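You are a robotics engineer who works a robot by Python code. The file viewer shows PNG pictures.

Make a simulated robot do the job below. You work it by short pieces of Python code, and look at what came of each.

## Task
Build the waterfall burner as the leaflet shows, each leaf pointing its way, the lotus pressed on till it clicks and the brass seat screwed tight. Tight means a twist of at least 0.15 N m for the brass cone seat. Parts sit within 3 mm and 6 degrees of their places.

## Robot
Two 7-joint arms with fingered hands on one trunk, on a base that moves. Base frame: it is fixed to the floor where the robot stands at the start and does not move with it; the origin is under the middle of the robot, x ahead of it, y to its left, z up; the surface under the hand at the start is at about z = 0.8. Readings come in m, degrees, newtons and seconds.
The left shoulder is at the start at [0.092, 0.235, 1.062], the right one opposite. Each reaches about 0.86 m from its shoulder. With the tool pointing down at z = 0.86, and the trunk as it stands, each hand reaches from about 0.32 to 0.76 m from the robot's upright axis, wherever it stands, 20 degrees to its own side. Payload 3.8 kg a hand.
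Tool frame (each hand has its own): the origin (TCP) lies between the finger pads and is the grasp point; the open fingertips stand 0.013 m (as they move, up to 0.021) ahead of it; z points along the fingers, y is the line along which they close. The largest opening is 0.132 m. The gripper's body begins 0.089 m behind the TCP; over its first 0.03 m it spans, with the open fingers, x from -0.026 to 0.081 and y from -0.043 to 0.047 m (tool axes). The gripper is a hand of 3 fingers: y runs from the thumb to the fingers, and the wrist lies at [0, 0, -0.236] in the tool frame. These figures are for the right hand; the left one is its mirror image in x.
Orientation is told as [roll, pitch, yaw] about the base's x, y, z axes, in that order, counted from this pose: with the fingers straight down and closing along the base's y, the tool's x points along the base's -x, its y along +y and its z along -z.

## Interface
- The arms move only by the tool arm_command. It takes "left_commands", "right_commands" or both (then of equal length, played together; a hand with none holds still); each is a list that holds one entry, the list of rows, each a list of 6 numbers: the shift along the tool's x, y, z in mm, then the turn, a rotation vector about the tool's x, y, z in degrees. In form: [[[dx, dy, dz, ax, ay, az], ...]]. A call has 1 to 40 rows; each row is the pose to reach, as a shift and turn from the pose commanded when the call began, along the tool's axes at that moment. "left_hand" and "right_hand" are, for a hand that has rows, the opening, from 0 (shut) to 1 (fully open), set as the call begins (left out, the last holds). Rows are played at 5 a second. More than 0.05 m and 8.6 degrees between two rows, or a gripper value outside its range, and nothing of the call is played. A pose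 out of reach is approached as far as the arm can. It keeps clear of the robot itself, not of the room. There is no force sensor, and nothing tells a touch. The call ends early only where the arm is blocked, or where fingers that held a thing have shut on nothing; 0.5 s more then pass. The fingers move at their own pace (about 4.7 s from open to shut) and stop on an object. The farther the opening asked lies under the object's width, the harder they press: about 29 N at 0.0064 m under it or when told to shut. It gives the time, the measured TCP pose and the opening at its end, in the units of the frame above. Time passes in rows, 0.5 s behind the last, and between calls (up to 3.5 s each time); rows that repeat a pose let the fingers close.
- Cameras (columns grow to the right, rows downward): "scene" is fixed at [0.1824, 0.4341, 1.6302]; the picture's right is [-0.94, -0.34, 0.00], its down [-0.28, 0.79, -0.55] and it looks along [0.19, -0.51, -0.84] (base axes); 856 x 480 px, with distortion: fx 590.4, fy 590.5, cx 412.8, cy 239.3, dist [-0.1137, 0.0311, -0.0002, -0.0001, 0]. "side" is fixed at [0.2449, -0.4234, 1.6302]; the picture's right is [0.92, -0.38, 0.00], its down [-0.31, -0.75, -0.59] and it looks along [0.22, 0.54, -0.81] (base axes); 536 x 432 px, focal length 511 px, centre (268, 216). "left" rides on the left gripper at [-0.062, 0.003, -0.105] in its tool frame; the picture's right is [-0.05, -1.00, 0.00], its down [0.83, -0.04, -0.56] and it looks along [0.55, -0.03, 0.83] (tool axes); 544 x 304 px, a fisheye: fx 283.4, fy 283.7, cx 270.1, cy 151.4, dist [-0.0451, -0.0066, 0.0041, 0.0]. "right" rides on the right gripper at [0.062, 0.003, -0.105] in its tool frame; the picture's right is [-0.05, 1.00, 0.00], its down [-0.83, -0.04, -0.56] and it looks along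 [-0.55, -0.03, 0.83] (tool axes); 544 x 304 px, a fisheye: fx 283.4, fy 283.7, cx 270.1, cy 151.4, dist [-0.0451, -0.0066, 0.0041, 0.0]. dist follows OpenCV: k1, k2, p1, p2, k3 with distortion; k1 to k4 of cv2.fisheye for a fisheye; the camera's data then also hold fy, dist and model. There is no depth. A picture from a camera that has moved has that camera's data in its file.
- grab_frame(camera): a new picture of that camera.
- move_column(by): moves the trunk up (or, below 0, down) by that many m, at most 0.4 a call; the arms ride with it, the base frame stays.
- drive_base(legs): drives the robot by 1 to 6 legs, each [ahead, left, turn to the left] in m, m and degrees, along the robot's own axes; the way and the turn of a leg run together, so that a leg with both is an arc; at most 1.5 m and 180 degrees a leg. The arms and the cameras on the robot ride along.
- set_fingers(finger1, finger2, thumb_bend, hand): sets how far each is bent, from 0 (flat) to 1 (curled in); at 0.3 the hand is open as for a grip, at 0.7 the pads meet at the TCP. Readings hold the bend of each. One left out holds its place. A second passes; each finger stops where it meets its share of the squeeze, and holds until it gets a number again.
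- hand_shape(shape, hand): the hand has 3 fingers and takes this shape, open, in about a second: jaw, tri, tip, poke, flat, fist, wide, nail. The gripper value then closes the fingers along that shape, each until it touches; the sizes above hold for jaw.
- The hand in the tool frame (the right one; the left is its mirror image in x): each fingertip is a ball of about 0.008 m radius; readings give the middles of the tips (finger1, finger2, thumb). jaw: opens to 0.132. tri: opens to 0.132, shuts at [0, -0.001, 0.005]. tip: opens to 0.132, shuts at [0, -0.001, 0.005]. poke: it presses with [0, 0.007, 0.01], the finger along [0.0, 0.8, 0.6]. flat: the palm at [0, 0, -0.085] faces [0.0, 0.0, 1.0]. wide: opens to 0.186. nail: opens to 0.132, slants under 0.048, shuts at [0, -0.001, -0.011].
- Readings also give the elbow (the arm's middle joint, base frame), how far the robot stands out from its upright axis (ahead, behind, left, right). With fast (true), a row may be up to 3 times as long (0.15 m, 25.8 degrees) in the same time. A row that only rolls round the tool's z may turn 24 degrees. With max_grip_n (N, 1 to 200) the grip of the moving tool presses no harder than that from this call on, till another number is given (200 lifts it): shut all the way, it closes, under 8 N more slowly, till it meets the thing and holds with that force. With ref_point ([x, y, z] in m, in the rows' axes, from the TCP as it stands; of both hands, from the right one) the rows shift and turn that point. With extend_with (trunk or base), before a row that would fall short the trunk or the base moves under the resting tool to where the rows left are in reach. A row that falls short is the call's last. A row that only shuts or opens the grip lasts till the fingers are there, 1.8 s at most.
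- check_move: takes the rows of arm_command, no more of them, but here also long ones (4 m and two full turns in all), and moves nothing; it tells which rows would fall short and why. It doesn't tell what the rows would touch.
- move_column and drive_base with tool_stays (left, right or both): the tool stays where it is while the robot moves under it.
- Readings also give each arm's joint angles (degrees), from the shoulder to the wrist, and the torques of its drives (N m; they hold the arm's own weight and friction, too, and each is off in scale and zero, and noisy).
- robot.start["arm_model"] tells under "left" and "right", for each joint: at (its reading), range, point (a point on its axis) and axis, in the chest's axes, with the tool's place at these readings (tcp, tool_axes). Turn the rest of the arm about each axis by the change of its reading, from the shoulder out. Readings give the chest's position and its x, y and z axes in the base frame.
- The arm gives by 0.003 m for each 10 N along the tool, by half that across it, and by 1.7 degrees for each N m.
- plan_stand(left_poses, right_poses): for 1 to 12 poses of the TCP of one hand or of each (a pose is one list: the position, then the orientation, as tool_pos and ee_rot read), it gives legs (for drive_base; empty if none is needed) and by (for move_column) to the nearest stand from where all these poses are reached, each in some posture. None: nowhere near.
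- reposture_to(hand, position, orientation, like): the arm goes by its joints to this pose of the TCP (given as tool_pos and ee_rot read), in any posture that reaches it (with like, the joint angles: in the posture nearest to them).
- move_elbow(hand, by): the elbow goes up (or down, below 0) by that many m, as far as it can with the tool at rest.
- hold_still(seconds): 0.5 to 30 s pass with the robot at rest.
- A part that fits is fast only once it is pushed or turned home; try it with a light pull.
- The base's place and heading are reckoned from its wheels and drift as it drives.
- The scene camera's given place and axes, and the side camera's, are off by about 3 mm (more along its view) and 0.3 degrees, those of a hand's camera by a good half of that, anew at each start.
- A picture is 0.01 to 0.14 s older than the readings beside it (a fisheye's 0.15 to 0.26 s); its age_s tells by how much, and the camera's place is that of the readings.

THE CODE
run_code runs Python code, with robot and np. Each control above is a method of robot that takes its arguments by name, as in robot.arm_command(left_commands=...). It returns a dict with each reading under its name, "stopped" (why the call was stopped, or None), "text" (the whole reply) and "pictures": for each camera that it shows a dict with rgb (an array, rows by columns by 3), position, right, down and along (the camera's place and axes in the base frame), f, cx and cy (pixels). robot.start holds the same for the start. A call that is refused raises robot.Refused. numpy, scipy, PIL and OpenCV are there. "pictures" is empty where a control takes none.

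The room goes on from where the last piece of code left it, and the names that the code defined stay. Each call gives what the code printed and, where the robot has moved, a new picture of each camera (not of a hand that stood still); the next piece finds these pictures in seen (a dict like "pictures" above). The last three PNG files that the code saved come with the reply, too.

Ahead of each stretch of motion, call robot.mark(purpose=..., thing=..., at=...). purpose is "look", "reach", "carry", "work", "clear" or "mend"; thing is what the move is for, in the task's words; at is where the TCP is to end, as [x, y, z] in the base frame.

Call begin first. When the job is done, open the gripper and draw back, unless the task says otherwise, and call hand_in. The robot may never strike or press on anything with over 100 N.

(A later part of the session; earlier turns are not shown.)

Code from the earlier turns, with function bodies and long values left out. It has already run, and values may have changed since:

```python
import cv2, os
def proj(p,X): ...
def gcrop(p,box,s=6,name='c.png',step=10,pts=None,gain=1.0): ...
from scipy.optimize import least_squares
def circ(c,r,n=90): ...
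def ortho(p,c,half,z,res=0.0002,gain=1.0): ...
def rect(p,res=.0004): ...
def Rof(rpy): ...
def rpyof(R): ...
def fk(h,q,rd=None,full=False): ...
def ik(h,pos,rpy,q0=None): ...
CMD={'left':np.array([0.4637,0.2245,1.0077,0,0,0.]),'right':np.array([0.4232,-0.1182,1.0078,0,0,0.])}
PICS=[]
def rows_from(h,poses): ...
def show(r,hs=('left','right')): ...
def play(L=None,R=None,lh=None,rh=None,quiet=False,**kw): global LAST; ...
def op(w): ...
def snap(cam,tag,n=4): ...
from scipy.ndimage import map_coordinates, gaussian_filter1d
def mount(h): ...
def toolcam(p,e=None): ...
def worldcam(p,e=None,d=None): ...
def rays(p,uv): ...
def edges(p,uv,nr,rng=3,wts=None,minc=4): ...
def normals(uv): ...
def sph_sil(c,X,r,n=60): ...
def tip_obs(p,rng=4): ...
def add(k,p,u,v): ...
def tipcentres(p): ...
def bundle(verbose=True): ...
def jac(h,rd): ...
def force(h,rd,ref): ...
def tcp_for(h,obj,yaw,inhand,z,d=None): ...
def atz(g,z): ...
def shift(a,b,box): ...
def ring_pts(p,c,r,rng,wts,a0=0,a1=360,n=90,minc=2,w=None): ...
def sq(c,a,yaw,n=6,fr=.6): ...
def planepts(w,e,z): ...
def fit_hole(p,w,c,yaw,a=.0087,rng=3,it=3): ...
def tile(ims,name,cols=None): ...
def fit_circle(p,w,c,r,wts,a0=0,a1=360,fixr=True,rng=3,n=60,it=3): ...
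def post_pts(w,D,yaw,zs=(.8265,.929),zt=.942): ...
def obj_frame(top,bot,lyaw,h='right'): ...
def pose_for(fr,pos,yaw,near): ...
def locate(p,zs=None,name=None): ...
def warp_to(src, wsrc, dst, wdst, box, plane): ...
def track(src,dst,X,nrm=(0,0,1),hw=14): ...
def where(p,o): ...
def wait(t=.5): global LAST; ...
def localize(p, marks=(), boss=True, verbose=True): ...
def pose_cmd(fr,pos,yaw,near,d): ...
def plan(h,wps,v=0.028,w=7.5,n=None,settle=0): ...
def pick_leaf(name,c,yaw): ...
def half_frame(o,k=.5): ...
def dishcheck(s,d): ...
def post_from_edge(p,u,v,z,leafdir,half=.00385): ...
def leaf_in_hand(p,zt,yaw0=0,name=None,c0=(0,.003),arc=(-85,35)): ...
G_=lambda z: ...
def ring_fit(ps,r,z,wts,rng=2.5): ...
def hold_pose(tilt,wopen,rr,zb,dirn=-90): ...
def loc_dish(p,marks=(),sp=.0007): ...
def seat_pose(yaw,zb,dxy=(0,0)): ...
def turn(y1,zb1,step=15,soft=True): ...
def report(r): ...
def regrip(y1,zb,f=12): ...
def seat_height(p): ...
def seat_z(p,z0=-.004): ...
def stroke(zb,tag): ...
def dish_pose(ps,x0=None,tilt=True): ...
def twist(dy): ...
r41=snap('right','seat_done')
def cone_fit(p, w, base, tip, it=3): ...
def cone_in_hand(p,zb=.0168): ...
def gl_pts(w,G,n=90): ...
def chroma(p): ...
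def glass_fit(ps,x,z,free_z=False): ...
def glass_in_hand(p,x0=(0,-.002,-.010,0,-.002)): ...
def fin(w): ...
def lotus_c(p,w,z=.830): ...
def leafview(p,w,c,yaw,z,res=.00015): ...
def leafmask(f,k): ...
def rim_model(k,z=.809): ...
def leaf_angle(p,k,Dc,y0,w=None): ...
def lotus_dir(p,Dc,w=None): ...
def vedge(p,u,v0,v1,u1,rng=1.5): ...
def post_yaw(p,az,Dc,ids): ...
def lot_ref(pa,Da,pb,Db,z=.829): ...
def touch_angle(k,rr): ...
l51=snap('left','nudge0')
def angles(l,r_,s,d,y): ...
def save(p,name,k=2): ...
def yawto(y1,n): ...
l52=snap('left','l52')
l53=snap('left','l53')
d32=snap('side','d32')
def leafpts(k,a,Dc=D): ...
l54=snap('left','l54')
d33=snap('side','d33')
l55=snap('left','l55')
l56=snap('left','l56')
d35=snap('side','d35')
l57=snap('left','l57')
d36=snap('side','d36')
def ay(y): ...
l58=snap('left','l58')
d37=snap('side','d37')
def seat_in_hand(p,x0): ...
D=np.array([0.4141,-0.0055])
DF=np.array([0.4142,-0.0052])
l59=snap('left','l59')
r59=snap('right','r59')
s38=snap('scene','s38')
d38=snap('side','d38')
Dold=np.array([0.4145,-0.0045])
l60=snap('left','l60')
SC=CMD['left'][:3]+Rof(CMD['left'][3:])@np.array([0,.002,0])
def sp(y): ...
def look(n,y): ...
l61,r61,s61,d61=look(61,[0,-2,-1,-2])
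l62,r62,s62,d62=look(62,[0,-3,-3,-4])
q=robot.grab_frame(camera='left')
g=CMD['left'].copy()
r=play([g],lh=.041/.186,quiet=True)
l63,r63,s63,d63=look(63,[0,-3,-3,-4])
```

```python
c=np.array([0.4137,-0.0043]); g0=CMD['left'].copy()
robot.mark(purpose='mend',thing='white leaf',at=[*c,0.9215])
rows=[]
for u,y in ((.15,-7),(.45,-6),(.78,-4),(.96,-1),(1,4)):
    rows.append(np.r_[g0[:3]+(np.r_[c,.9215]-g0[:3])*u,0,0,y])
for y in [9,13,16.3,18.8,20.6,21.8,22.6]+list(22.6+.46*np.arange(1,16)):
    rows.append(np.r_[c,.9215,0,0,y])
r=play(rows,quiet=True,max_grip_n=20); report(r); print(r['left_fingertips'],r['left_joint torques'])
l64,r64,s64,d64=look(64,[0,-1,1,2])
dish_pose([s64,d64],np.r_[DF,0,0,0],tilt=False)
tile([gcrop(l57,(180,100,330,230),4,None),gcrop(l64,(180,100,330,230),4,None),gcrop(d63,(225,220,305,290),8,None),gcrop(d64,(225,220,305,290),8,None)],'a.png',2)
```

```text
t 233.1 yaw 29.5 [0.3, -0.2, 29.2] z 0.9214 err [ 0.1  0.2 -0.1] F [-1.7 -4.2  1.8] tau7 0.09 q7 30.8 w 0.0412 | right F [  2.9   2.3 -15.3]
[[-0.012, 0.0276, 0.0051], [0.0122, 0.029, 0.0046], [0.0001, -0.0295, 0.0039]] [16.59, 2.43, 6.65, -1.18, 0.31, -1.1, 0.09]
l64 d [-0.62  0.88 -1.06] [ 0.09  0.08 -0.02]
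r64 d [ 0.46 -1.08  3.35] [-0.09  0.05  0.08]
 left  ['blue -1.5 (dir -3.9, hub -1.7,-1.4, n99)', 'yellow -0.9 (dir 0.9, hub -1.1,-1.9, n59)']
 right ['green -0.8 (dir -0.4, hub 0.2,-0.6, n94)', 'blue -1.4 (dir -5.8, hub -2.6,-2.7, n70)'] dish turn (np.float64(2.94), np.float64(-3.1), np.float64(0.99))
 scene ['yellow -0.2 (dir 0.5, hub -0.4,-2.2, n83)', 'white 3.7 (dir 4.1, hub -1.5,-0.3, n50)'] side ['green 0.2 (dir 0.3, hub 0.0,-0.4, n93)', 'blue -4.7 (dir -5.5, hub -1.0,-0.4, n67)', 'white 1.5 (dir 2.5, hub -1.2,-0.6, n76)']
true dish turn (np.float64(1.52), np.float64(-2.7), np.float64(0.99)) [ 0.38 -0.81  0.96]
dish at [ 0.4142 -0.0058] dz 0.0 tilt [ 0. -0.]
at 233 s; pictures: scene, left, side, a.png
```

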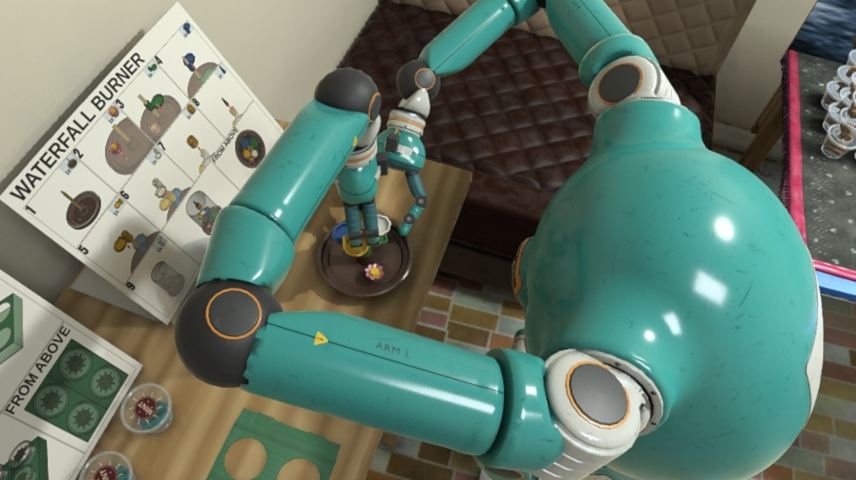

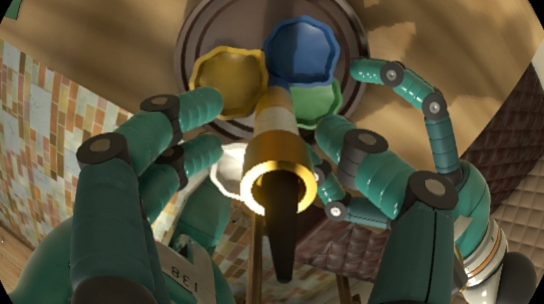

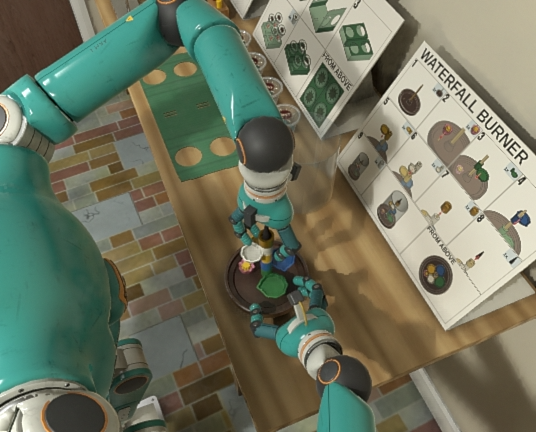

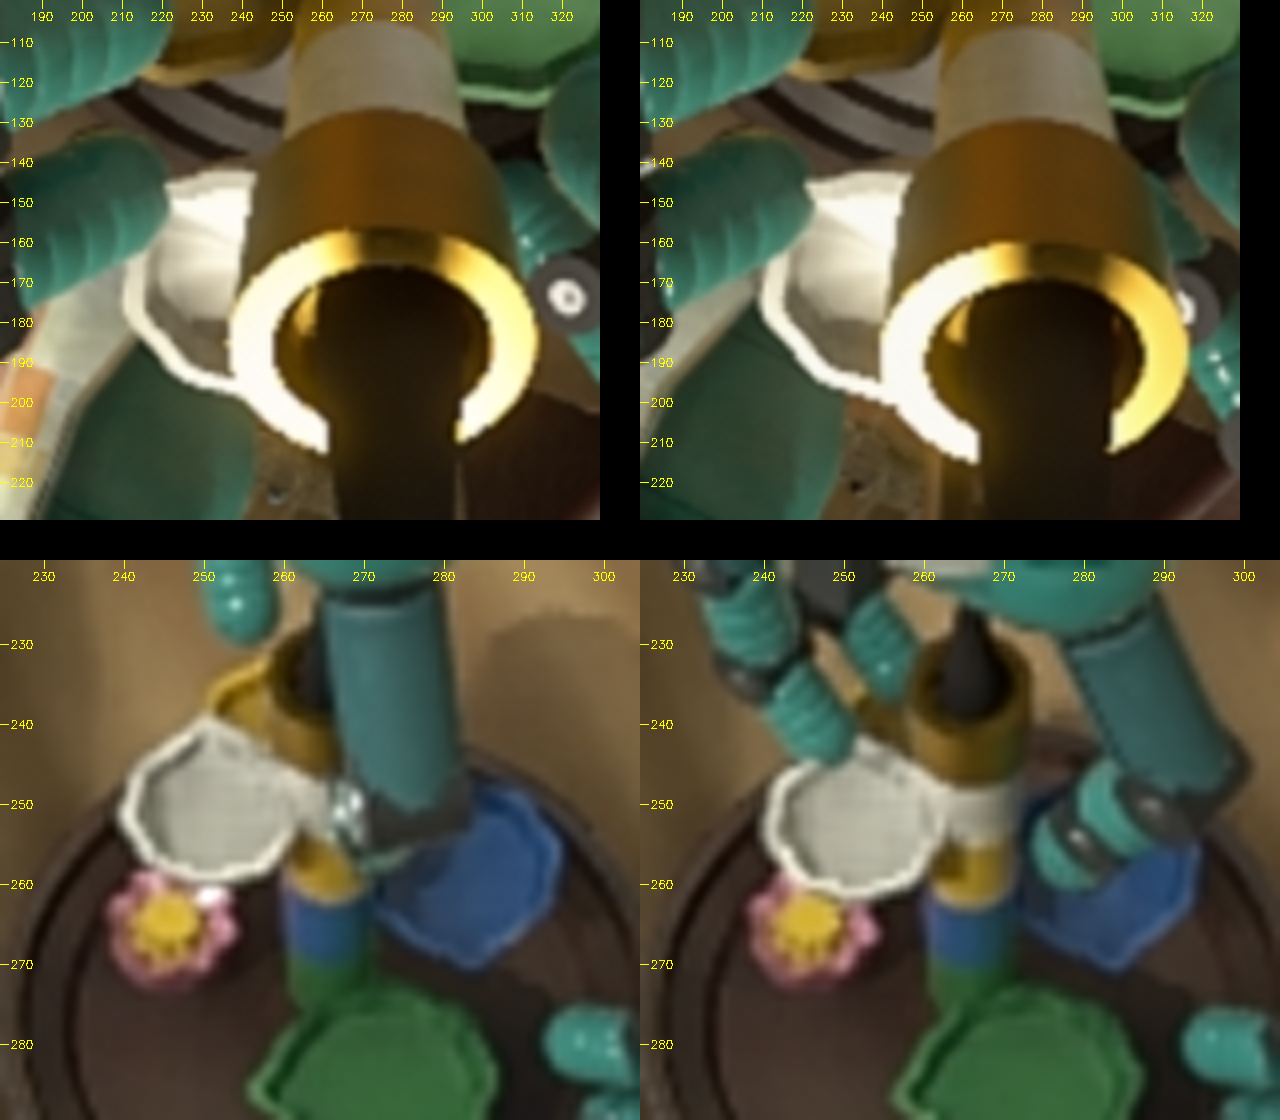

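```python
def true_ang(l,s,d,x0,yw,yy):
    x,e=seat_in_hand(l,x0); w=worldcam(l); t=toolcam(l)
    uv=proj(t,x[None]); S=planepts(w,uv,.9525)[0]
    dd=dish_pose([s,d],np.r_[DF,0,0,0],tilt=False)[:2]
    S2=np.array(l['rd']['left_tool_pos'])+Rof(l['rd']['left_ee_rot'])@x
    print(' seat vs D',np.round((S[:2]-D)*1000,2),'by reading',np.round((S2-[*D,.953])*1000,2),'dish vs DF',np.round((dd-DF)*1000,2))
    return S,dd
for l,s,d,x0 in ((l59,s38,d38,[0,.002,-.003]),(l63,s63,d63,[0,.002,-.004]),(l64,s64,d64,[.002,-.004,-.032])):
    true_ang(l,s,d,x0,0,0)
def seat_fixed(p,c0):
    w=worldcam(p); x=np.array(c0,float)
    for it in range(4):
        e=ring_pts(p,[*x,.953],.0092,1.5,[.5,.5,0],0,360,60,3,w)
        s=least_squares(lambda y:(np.hypot(*(planepts(w,e,.953)[:,:2]-y).T)-.0092)/.0003,x,x_scale=.001,loss='cauchy'); x=s.x
    return x,e
ims=[]
for p in (d32,d33,d35,d36,d37,d64):
    x,e=seat_fixed(p,DF+[0,-.001]); print(p['tag'],np.round((x-DF)*1000,2),len(e)); ims.append(gcrop(p,(235,220,285,270),10,None,pts=e))
tile(ims,'a.png',3)
```

```text
l59 seat top in tool [-0.1   1.9  -2.45] 114 0.54
dish at [ 0.4141 -0.005 ] dz -0.0 tilt [-0. -0.]
 seat vs D [-0.12  1.17] by reading [-0.14  0.11  0.74] dish vs DF [-0.12  0.17]
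l63 seat top in tool [-1.04  1.76 -7.19] 104 1.06
dish at [ 0.4142 -0.005 ] dz -0.0 tilt [-0. -0.]
 seat vs D [-1.23  0.07] by reading [2.19 0.81 2.78] dish vs DF [-0.04  0.15]
l64 seat top in tool [  2.4   -3.27 -33.05] 101 0.47
dish at [ 0.4142 -0.0058] dz 0.0 tilt [ 0. -0.]
 seat vs D [-2.18 -2.5 ] by reading [-0.82 -2.83  1.42] dish vs DF [-0.05 -0.57]
d32 [-4.13  0.53] 59
d33 [-1.52  0.73] 57
d35 [0.11 0.92] 35
d36 [-0.18  0.5 ] 34
d37 [0.16 0.11] 50
d64 [-1.46 -2.06] 31
at 233 s; pictures: a.png
```

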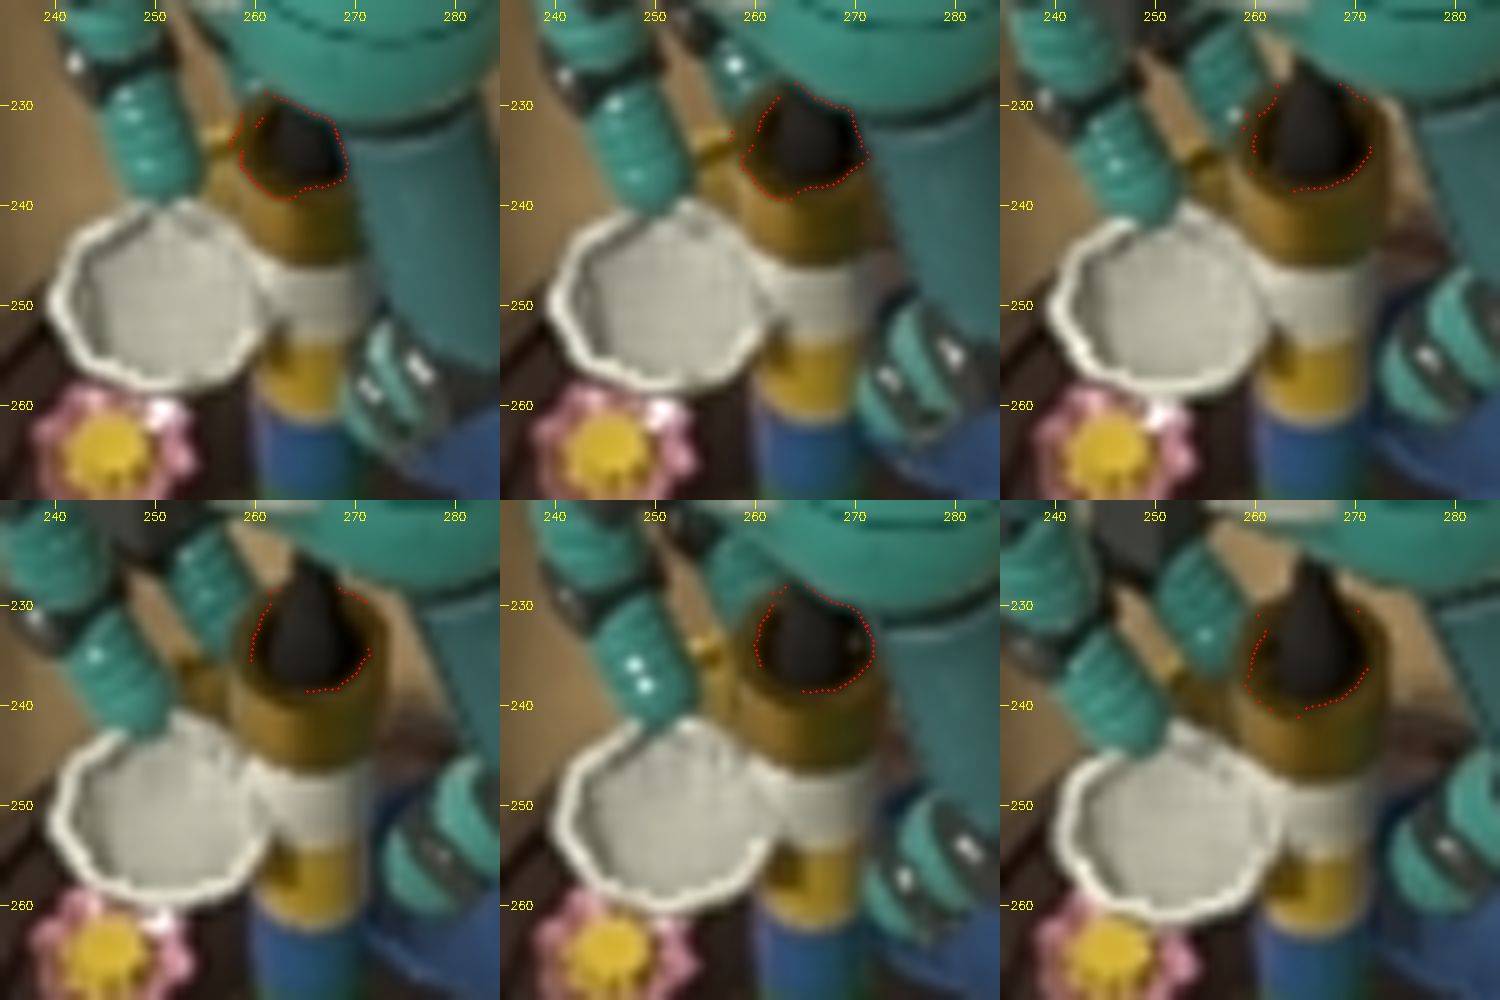

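```python
print([(i,p['cam'],p['tag'],p['rd']['time']) for i,p in enumerate(PICS) if p['cam'] in('left','right') and p['rd']['time']<95])
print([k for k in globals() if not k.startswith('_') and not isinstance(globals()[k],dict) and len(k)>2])
```

```text
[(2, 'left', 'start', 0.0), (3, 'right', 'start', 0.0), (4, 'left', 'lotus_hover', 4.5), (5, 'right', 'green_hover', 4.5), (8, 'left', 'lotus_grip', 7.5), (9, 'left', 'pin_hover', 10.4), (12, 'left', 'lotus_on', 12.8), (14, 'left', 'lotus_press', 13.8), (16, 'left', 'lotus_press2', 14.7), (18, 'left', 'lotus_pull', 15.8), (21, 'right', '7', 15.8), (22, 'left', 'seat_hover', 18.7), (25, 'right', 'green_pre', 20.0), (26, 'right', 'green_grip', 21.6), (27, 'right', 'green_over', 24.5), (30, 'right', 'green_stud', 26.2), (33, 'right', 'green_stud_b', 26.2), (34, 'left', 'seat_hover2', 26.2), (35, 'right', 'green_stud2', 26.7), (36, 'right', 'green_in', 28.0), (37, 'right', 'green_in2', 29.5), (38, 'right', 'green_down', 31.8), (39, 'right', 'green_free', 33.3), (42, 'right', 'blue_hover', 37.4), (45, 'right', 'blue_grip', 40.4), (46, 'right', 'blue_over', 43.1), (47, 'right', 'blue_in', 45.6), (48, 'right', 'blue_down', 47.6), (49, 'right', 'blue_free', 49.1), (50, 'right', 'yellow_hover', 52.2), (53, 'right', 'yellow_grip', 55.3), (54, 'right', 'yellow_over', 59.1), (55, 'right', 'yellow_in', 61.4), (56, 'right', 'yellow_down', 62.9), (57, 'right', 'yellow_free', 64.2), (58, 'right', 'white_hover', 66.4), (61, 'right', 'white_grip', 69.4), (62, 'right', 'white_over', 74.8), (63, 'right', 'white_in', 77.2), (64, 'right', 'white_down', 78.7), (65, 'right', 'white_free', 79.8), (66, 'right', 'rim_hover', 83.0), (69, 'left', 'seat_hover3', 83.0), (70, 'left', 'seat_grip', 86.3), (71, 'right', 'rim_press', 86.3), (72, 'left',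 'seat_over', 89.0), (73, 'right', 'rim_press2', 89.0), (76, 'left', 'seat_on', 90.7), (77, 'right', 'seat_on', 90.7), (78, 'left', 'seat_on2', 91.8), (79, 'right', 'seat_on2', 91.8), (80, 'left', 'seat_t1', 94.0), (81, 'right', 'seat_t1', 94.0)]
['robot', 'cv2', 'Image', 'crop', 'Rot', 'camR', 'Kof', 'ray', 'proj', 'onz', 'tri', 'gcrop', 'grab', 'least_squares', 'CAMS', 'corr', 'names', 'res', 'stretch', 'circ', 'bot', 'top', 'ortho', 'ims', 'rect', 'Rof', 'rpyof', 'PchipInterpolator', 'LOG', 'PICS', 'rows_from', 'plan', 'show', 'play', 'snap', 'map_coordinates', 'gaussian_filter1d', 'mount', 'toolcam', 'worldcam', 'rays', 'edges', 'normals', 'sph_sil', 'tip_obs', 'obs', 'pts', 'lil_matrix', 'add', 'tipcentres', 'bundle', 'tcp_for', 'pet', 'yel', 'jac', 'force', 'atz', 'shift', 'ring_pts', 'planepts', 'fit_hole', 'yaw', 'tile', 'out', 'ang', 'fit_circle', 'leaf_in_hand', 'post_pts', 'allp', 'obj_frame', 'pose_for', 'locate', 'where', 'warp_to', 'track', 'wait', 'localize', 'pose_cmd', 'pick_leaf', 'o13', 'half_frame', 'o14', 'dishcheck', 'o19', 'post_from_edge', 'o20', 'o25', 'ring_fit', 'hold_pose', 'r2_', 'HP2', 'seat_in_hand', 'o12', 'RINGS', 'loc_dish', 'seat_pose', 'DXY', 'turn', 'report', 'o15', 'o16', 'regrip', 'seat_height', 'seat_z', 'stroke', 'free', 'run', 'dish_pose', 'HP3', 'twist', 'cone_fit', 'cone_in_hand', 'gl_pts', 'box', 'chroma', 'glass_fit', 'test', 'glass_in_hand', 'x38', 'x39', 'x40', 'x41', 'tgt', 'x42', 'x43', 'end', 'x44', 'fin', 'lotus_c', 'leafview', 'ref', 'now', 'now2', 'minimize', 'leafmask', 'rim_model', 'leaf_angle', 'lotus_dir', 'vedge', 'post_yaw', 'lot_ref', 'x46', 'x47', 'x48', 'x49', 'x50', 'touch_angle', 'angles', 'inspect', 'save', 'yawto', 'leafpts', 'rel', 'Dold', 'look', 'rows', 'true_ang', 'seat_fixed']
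at 233 s; pictures: none, as the robot has not moved
```

```python
tile([gcrop(PICS[i],(170,0,370,200),3,None,gain=1.3) for i in (9,18,25,39,57,65)],'a.png',3)
```

```text
at 233 s; pictures: a.png
```

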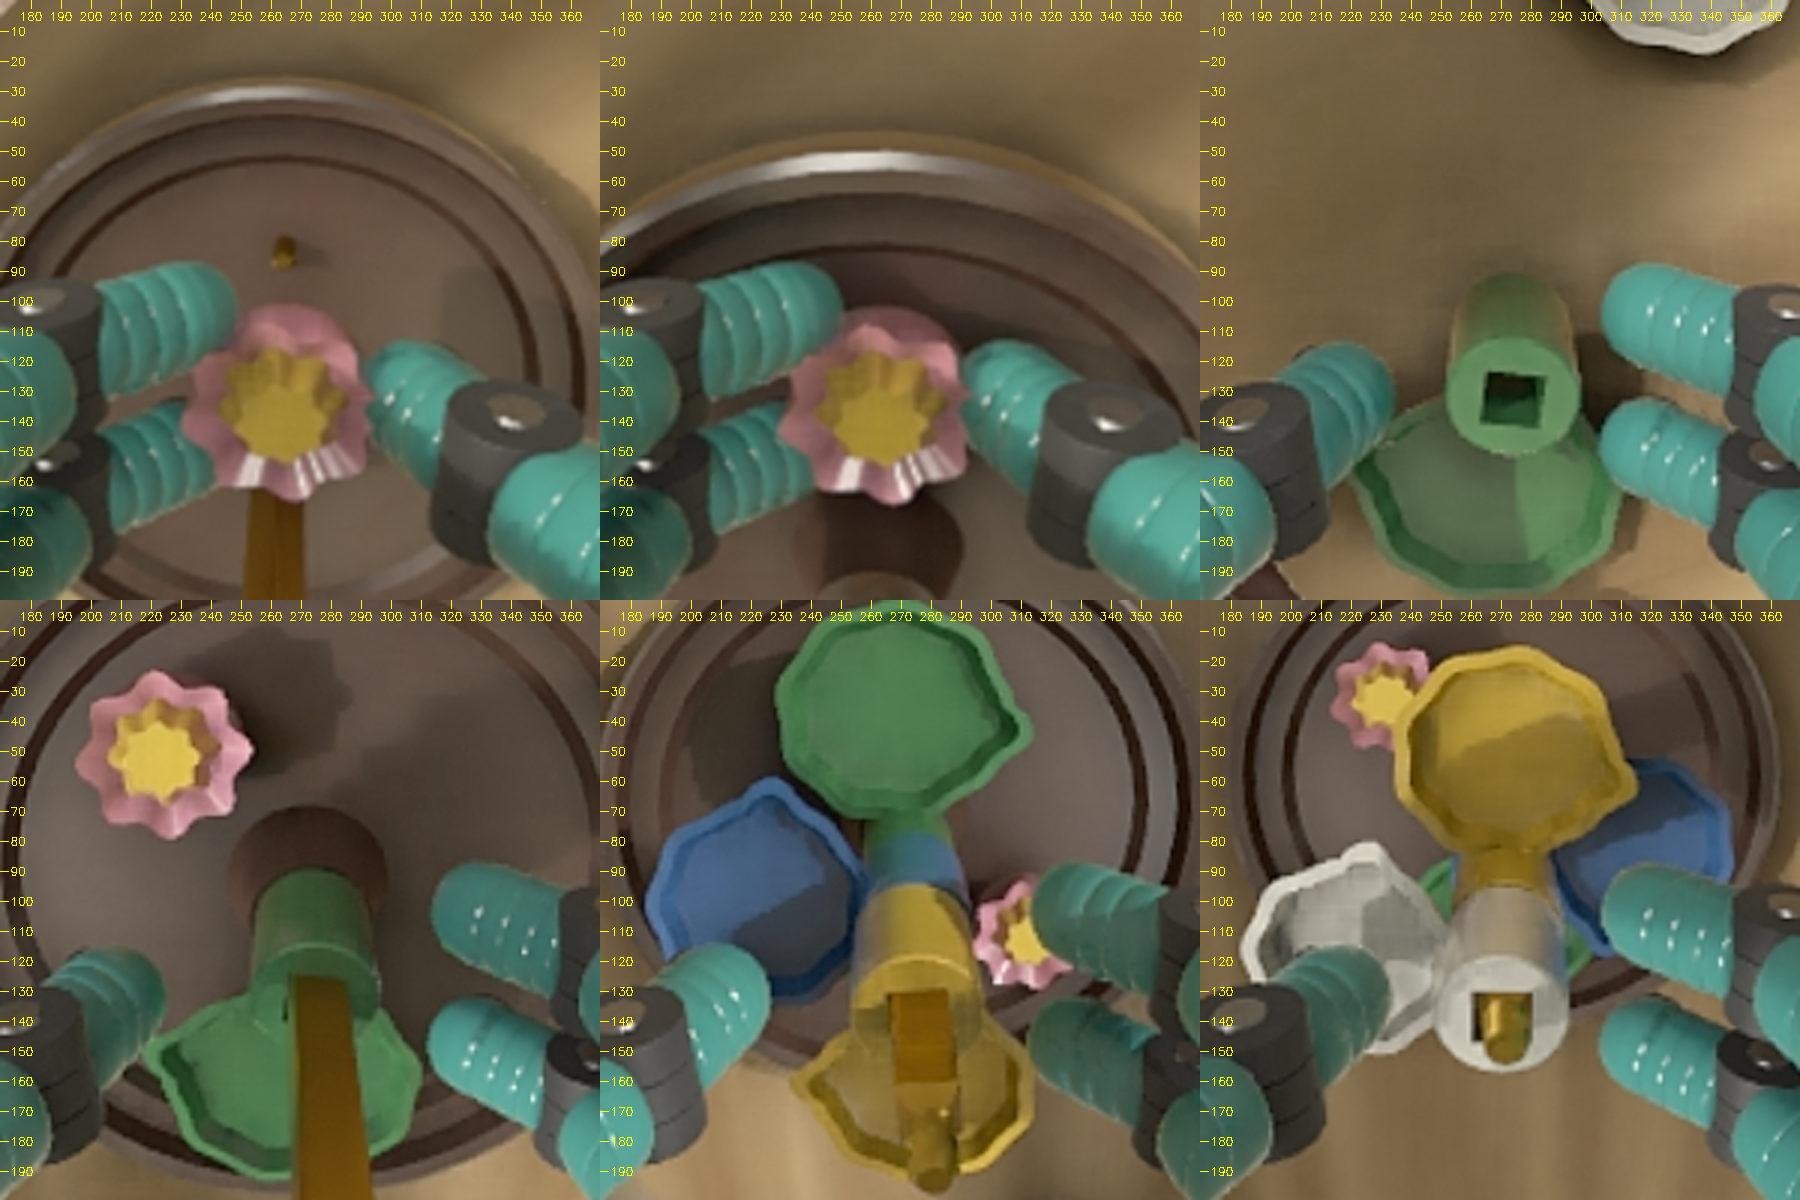

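```python
def ring_prof(p,x,r0,sg,a0=35,a1=325,n=291):
    t=toolcam(p); an=np.radians(np.linspace(a0,a1,n)); rr=np.linspace(-.0013,.0013,53)
    G=p['rgbf'][...,:2].mean(2)
    P=np.array(x)+((r0+rr)[None,:,None]*np.c_[np.cos(an),np.sin(an),0*an][:,None,:])
    uv=proj(t,P.reshape(-1,3)); I=map_coordinates(G,[uv[:,1],uv[:,0]],order=3).reshape(n,-1)
    g=gaussian_filter1d(I,3,axis=1,order=1)*sg; k=np.clip(g[:,6:-6].argmax(1)+6,1,51); i=np.arange(n)
    dl=.5*(g[i,k-1]-g[i,k+1])/(g[i,k-1]-2*g[i,k]+g[i,k+1]-1e-9)
    return an,(rr[k]+np.clip(dl,-1,1)*(rr[1]-rr[0]))*1000,g[i,k],I
from scipy.ndimage import median_filter
XS={}; SP={}
pl=[l51,l52,l53,l54,l55,l56,l57,l58,l64]
for p in pl:
    g=p['cmd']; x0=Rof(g[3:]).T@(np.r_[Dold if p is not l64 else D+[-.002,-.0025],.9525]-g[:3]-p['d'][:3])
    XS[p['tag']]=seat_in_hand(p,x0)[0]
Ns=np.arange(10,70); tot=np.zeros((2,len(Ns)))
for p in pl:
    for j,(r0,sg) in enumerate(((.0132,-1),(.0094,1))):
        an,dr,c,I=ring_prof(p,XS[p['tag']],r0,sg); res=dr-gaussian_filter1d(median_filter(dr,21),6); ok=(np.abs(res)<.15)&(c>1.5)
        wa=np.radians(180+p['rd']['left_ee_rot'][2])-an
        A=np.array([2*(res*ok*np.exp(1j*N*wa)).sum()/ok.sum() for N in Ns]); SP[p['tag'],j]=A; tot[j]+=np.abs(A)/len(pl)
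for j in (0,1): print([(int(Ns[k]),round(tot[j,k],4)) for k in np.argsort(-tot[j])[:8]])
```

```text
nudge0 seat top in tool [ -0.02  -0.18 -30.26] 117 0.45
l52 seat top in tool [ -0.85   0.17 -31.3 ] 115 0.48
l53 seat top in tool [ -1.52  -0.37 -31.73] 109 0.45
l54 seat top in tool [ -0.73  -0.96 -31.62] 106 0.5
l55 seat top in tool [ -0.18  -0.69 -31.83] 106 0.49
l56 seat top in tool [  0.86  -1.35 -32.32] 105 0.52
l57 seat top in tool [  1.52  -2.23 -32.53] 105 0.45
l58 seat top in tool [ -0.36  -1.56 -31.27] 105 0.55
l64 seat top in tool [  2.4   -3.27 -33.05] 101 0.47
[(12, np.float64(0.0191)), (32, np.float64(0.0182)), (16, np.float64(0.0178)), (33, np.float64(0.0174)), (20, np.float64(0.0159)), (11, np.float64(0.0152)), (30, np.float64(0.015)), (19, np.float64(0.0147))]
[(29, np.float64(0.0196)), (15, np.float64(0.0172)), (13, np.float64(0.0172)), (24, np.float64(0.0167)), (32, np.float64(0.0163)), (17, np.float64(0.0156)), (20, np.float64(0.0155)), (25, np.float64(0.0147))]
at 233 s; pictures: none, as the robot has not moved
```

```python
for N in (24,32,48):
    k=list(Ns).index(N); print('N',N)
    for p in pl:
        print('  ',p['tag'],[(round(abs(SP[p['tag'],j][k]),3),round(np.degrees(np.angle(SP[p['tag'],j][k]))/N,1)) for j in (0,1)])
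def hp(p,box,s=7,k=8):
    G=p['rgbf'].mean(2); H=np.clip(128+k*(cv2.GaussianBlur(G,(0,0),.6)-cv2.GaussianBlur(G,(0,0),2.0)),0,255).astype(np.uint8)
    return gcrop(np.dstack([H]*3),box,s,None)
l64b=snap('left','l64b',24); l64b['d']=l64['d']
tile([hp(l51,(222,110,322,220),6),hp(l55,(222,110,322,220),6),hp(l64b,(228,115,328,225),6),gcrop(l51,(222,110,322,220),6,None,gain=1.8),gcrop(l55,(222,110,322,220),6,None,gain=1.8),gcrop(l64b,(228,115,328,225),6,None,gain=1.8)],'a.png',3)
```

```text
N 24
   nudge0 [(np.float64(0.027), np.float64(5.4)), (np.float64(0.005), np.float64(6.2))]
   l52 [(np.float64(0.004), np.float64(-1.8)), (np.float64(0.003), np.float64(7.2))]
   l53 [(np.float64(0.005), np.float64(2.1)), (np.float64(0.015), np.float64(5.5))]
   l54 [(np.float64(0.013), np.float64(-0.5)), (np.float64(0.025), np.float64(-1.7))]
   l55 [(np.float64(0.003), np.float64(6.3)), (np.float64(0.006), np.float64(-5.5))]
   l56 [(np.float64(0.012), np.float64(-1.4)), (np.float64(0.035), np.float64(-1.3))]
   l57 [(np.float64(0.011), np.float64(5.4)), (np.float64(0.018), np.float64(1.3))]
   l58 [(np.float64(0.014), np.float64(-3.4)), (np.float64(0.02), np.float64(-2.3))]
   l64 [(np.float64(0.01), np.float64(-6.9)), (np.float64(0.024), np.float64(-0.9))]
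N 32
   nudge0 [(np.float64(0.018), np.float64(-4.5)), (np.float64(0.014), np.float64(-3.4))]
   l52 [(np.float64(0.013), np.float64(-4.7)), (np.float64(0.007), np.float64(-2.3))]
   l53 [(np.float64(0.006), np.float64(-5.1)), (np.float64(0.014), np.float64(-2.9))]
   l54 [(np.float64(0.032), np.float64(-3.5)), (np.float64(0.027), np.float64(-3.3))]
   l55 [(np.float64(0.015), np.float64(-4.8)), (np.float64(0.02), np.float64(-2.1))]
   l56 [(np.float64(0.013), np.float64(-0.9)), (np.float64(0.017), np.float64(-2.7))]
   l57 [(np.float64(0.026), np.float64(1.5)), (np.float64(0.016), np.float64(2.1))]
   l58 [(np.float64(0.022), np.float64(0.9)), (np.float64(0.009), np.float64(0.5))]
   l64 [(np.float64(0.017), np.float64(0.2)), (np.float64(0.021), np.float64(0.4))]
N 48
   nudge0 [(np.float64(0.011), np.float64(2.6)), (np.float64(0.009), np.float64(1.8))]
   l52 [(np.float64(0.007), np.float64(1.7)), (np.float64(0.007), np.float64(0.2))]
   l53 [(np.float64(0.011), np.float64(2.8)), (np.float64(0.004), np.float64(3.2))]
   l54 [(np.float64(0.001), np.float64(-3.6)), (np.float64(0.007), np.float64(1.2))]
   l55 [(np.float64(0.008), np.float64(-0.4)), (np.float64(0.006), np.float64(-0.2))]
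   l56 [(np.float64(0.01), np.float64(-2.1)), (np.float64(0.004), np.float64(-2.7))]
   l57 [(np.float64(0.006), np.float64(-0.0)), (np.float64(0.016), np.float64(-3.0))]
   l58 [(np.float64(0.005), np.float64(-2.6)), (np.float64(0.011), np.float64(1.2))]
   l64 [(np.float64(0.006), np.float64(0.1)), (np.float64(0.008), np.float64(3.4))]
at 233 s; pictures: a.png
```

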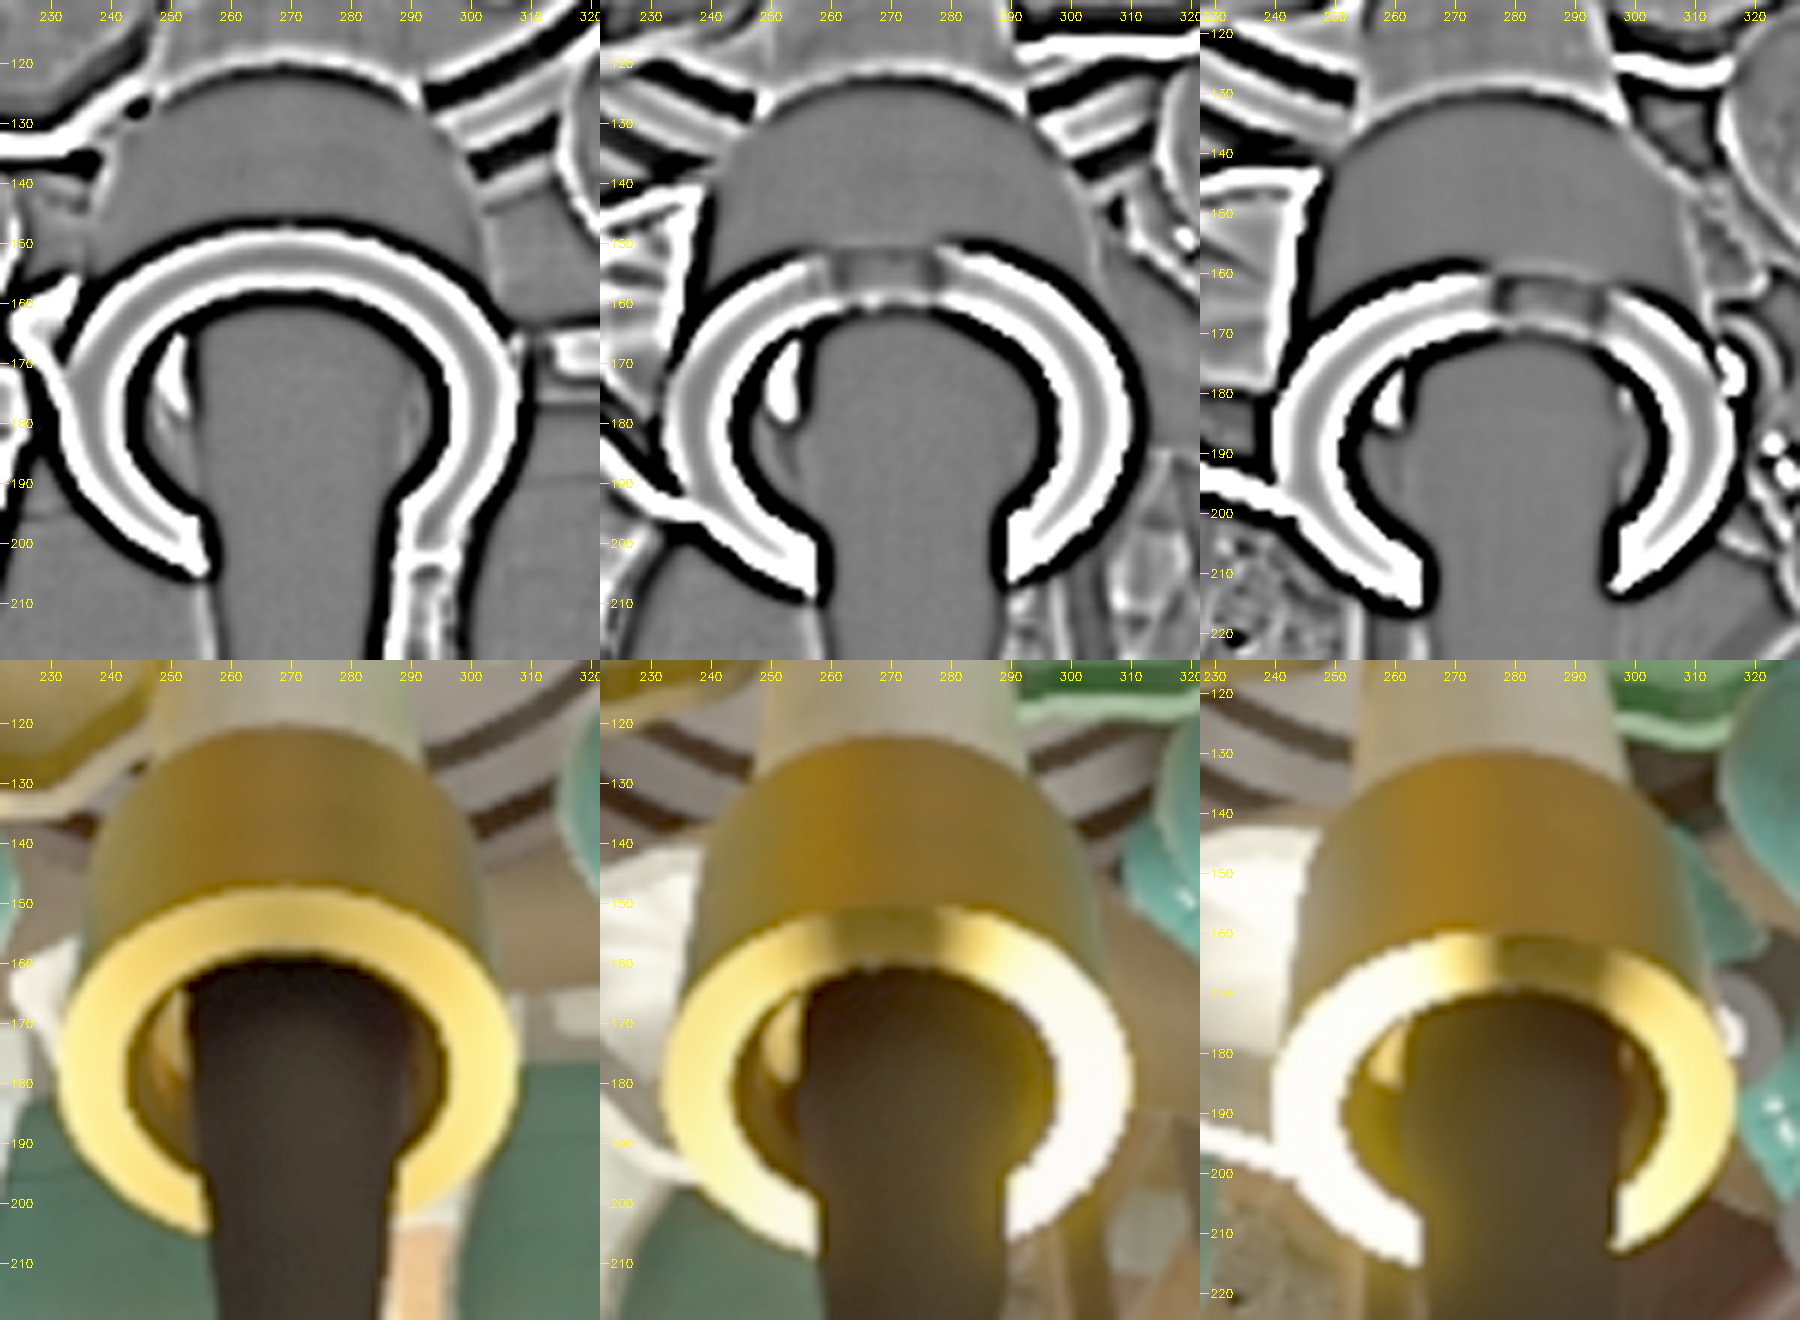

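```python
tw=[p for p in PICS if p['cam']=='left' and 140<p['rd']['time']<157]+[l59,l60,l61,l62,l63]
print([(p['tag'],p['rd']['time']) for p in tw])
def prof2(p,x,r0,a0,a1,n):
    t=toolcam(p); an=np.radians(np.linspace(a0,a1,n)); rr=np.linspace(-.0011,.0011,23)
    P=np.array(x)+((r0+rr)[None,:,None]*np.c_[np.cos(an),np.sin(an),0*an][:,None,:])
    uv=proj(t,P.reshape(-1,3)); I=np.stack([map_coordinates(p['rgbf'][...,c],[uv[:,1],uv[:,0]],order=3).reshape(n,-1) for c in range(3)],-1)
    a=gaussian_filter1d(I[:,:2].mean(1),3,axis=0); b=gaussian_filter1d(I[:,-2:].mean(1),3,axis=0); dv=a-b; c=np.linalg.norm(dv,axis=1)
    u=((I-b[:,None])*dv[:,None]).sum(-1)/(c**2+1e-6)[:,None]
    return an,(u[:,2:-2].mean(1)-.5)*1.9,c
def fit_ring(p,x,r0,a0,a1):
    x=np.array(x,float)
    for it in range(4):
        an,dr,c=prof2(p,x,r0,a0,a1,int(a1-a0)+1); ok=c>12
        s=least_squares(lambda y:(dr-y[0]*np.cos(an)-y[1]*np.sin(an)-y[2])[ok]/.08,[0,0,0],loss='cauchy').x
        x[:2]+=s[:2]/1000; r0+=s[2]/1000
    an,dr,c=prof2(p,x,r0,a0,a1,int(a1-a0)+1); return x,r0,an,dr,c
def facets(p,x0,N=32):
    out=[]
    for r0 in (.0132,.0094):
        x,r1,an,dr,c=fit_ring(p,x0,r0,*((0,359) if p['rd']['time']<160 else (40,320)))
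        base=gaussian_filter1d(median_filter(dr,15),5); res=dr-base; w=(c>12)*(np.abs(base)<.25)/(gaussian_filter1d(res**2,10)+.02**2)
        wa=np.radians(180+p['rd']['left_ee_rot'][2])-an; out.append(((res*w*np.exp(1j*N*wa)).sum()*2,w.sum()))
    return out
for p in tw+pl:
    x0=XS.get(p['tag']) if p['tag'] in XS else ([-.0008,.001,-.003] if p['rd']['time']<160 else [-.0002,.002,-.003])
    try:
        o=facets(p,x0); A=sum(a for a,_ in o)/sum(w for _,w in o)
        print(p['tag'],p['rd']['time'],'yaw',p['rd']['left_ee_rot'][2],'tau',p['rd']['left_joint torques'][6],[(round(abs(a/w),3),round(np.degrees(np.angle(a))/32,1)) for a,w in o].__repr__().replace('np.float64',''),'both',round(abs(A),3),round(np.degrees(np.angle(A))/32,1))
    except Exception as ex: print(p['tag'],ex)
tile([gcrop(p,(215,80,325,180),4,None,gain=1.5) for p in tw[:12]],'a.png',4)
```

```text
[('seat_t5', 141.4), ('tight', 142.4), ('tight_open', 144.9), ('tight_pre', 148.5), ('tight_grip', 150.2), ('tw', 151.3), ('tw', 152.0), ('tw', 152.6), ('tw', 153.2), ('tw', 153.9), ('seat_done', 154.6), ('seat_free', 155.7), ('l59', 223.0), ('l60', 224.6), ('l61', 225.5), ('l62', 226.1), ('l63', 227.2)]
seat_t5 141.4 yaw -167.5 tau -0.31 [((0.075), (-3.6)), ((0.001), (2.8))] both 0.001 4.0
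tight 142.4 yaw -167.6 tau -0.28 [((0.007), (3.0)), ((0.024), (4.9))] both 0.021 4.9
tight_open 144.9 yaw -164.0 tau 0.0 [((0.072), (4.3)), ((0.018), (-1.5))] both 0.014 -1.5
tight_pre 148.5 yaw 104.9 tau 0.02 [((0.021), (-1.0)), ((0.011), (-3.2))] both 0.013 -1.9
tight_grip 150.2 yaw 104.9 tau 0.04 [((0.004), (-2.0)), ((0.012), (-0.5))] both 0.008 -0.8
tw 151.3 yaw 100.2 tau -0.09 [((0.002), (-3.1)), ((0.017), (-1.7))] both 0.011 -1.8
tw 152.0 yaw 95.4 tau -0.24 [((0.007), (-4.0)), ((0.011), (-4.4))] both 0.009 -4.3
tw 152.6 yaw 90.4 tau -0.28 [((0.005), (3.5)), ((0.004), (1.2))] both 0.004 2.4
tw 153.2 yaw 85.7 tau -0.28 [((0.012), (-0.6)), ((0.01), (1.4))] both 0.009 0.6
tw 153.9 yaw 80.5 tau -0.26 [((0.021), (-4.7)), ((0.005), (-2.7))] both 0.008 -4.0
seat_done 154.6 yaw 80.4 tau -0.1 [((0.008), (-4.7)), ((0.006), (-2.8))] both 0.007 -4.2
seat_free 155.7 yaw 80.4 tau -0.01 [((0.009), (-1.9)), ((0.008), (-0.2))] both 0.007 -1.1
l59 223.0 yaw 4.3 tau 0.0 [((0.022), (2.4)), ((0.008), (4.4))] both 0.013 3.0
l60 224.6 yaw 4.2 tau 0.04 [((0.017), (1.4)), ((0.013), (1.7))] both 0.014 1.6
l61 225.5 yaw -3.5 tau -0.2 [((0.016), (-0.7)), ((0.013), (-2.0))] both 0.013 -1.5
l62 226.1 yaw -7.2 tau -0.22 [((0.019), (-2.9)), ((0.013), (-2.6))] both 0.015 -2.7
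l63 227.2 yaw -7.7 tau 0.02 [((0.014), (-0.9)), ((0.003), (-5.3))] both 0.002 -2.9
nudge0 211.6 yaw -7.0 tau 0.03 [((0.014), (-2.8)), ((0.012), (-3.4))] both 0.013 -3.2
l52 212.8 yaw 2.2 tau -0.05 [((0.018), (-4.1)), ((0.001), (-2.5))] both 0.007 -3.9
l53 213.9 yaw 7.0 tau -0.04 [((0.014), (-2.4)), ((0.017), (-3.5))] both 0.015 -3.1
l54 214.9 yaw 11.8 tau 0.05 [((0.034), (-3.2)), ((0.028), (-4.1))] both 0.029 -3.7
l55 215.9 yaw 15.9 tau 0.01 [((0.025), (-3.8)), ((0.021), (-3.4))] both 0.022 -3.5
l56 217.0 yaw 21.0 tau 0.15 [((0.029), (-0.1)), ((0.016), (-2.2))] both 0.018 -0.9
l57 218.8 yaw 24.7 tau 0.06 [((0.023), (1.3)), ((0.017), (1.5))] both 0.019 1.4
l58 220.9 yaw 14.3 tau 0.03 [((0.035), (0.5)), ((0.008), (1.3))] both 0.017 0.8
l64 233.1 yaw 29.2 tau 0.09 [((0.004), (-4.6)), ((0.016), (0.6))] both 0.01 0.6
at 233 s; pictures: a.png
```

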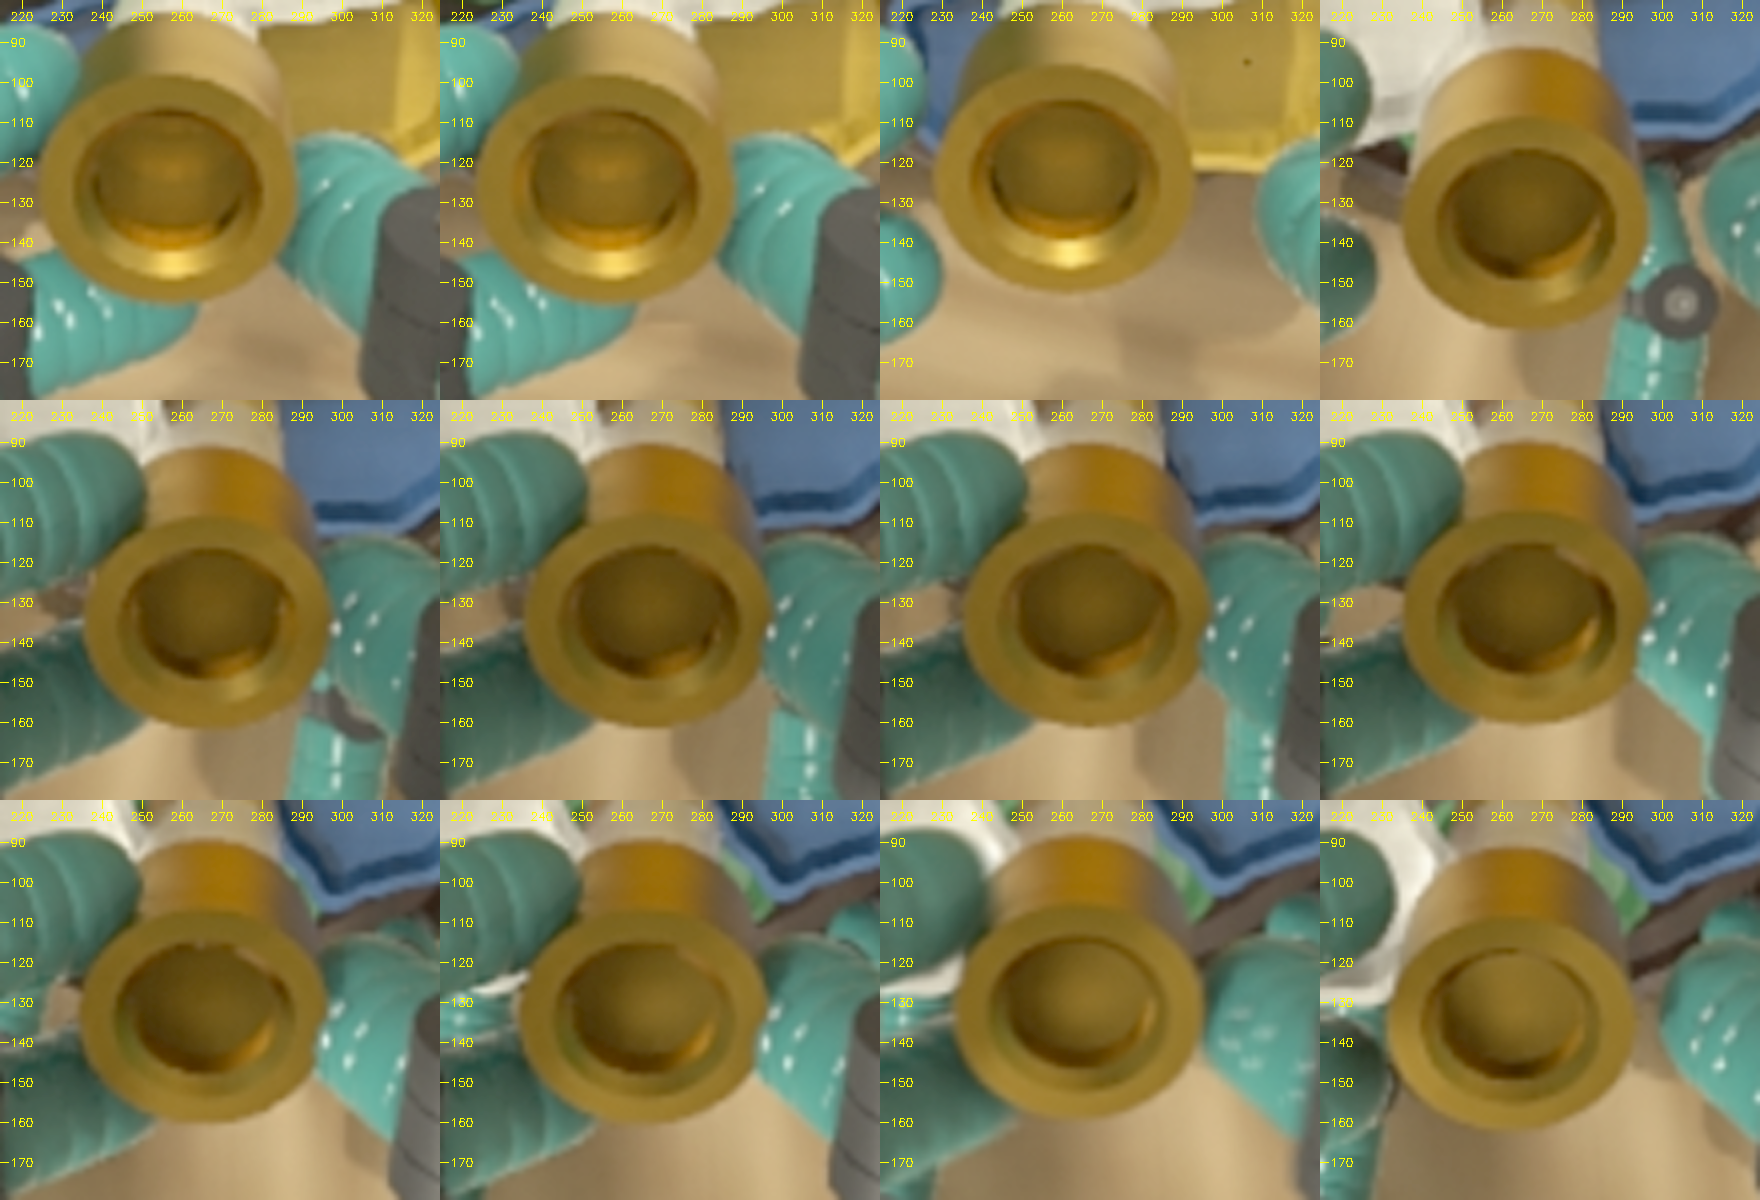

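```python
g0=CMD['left'].copy()
g=np.r_[np.array([0.4141+.0007,-0.0057+.0013,.9492])-Rof([0,0,55])@np.array([0,.002,0]),0,0,55]
robot.mark(purpose='mend',thing='brass seat',at=g[:3].tolist())
rows=[np.r_[g0[:5],y] for y in (28,25,21,16,11.5)]
for u,y in ((.2,9),(.55,9),(.88,13),(1,23),(1,37),(1,49),(1,54),(1,55)):
    rows.append(np.r_[g0[:3]+(g[:3]-g0[:3])*u,0,0,y])
r=play(rows,quiet=True); report(r); print(r['left_fingertips'],r['left_joint torques'])
l65,r65,s65,d65=look(65,[0,-1,-1,-1])
dish_pose([s65,d65],np.r_[DF,0,0,0],tilt=False)
x,e=seat_in_hand(l65,[0,.002,-.003])
def phase(p,x0=(-.0002,.002,-.003)):
    o=facets(p,x0); A=sum(a for a,_ in o)/sum(w for _,w in o)
    print(' seat phase',[(float(round(abs(a/w),3)),float(round(np.degrees(np.angle(a))/32,1))) for a,w in o],'both',round(np.degrees(np.angle(A))/32,1))
phase(l65,x)
tile([gcrop(l59,(200,70,340,190),5,None),gcrop(l65,(200,70,340,190),5,None,pts=e)],'a.png')
```

```text
Traceback (most recent call last):
  File "code105", line 7, in <module>
    r=play(rows,quiet=True); report(r); print(r['left_fingertips'],r['left_joint torques'])
  File "code9", line 35, in play
    r=robot.arm_command(**a,**kw)
Refused: row 9 steps farther than a row can; nothing moved
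at 233 s; pictures: scene, side
```

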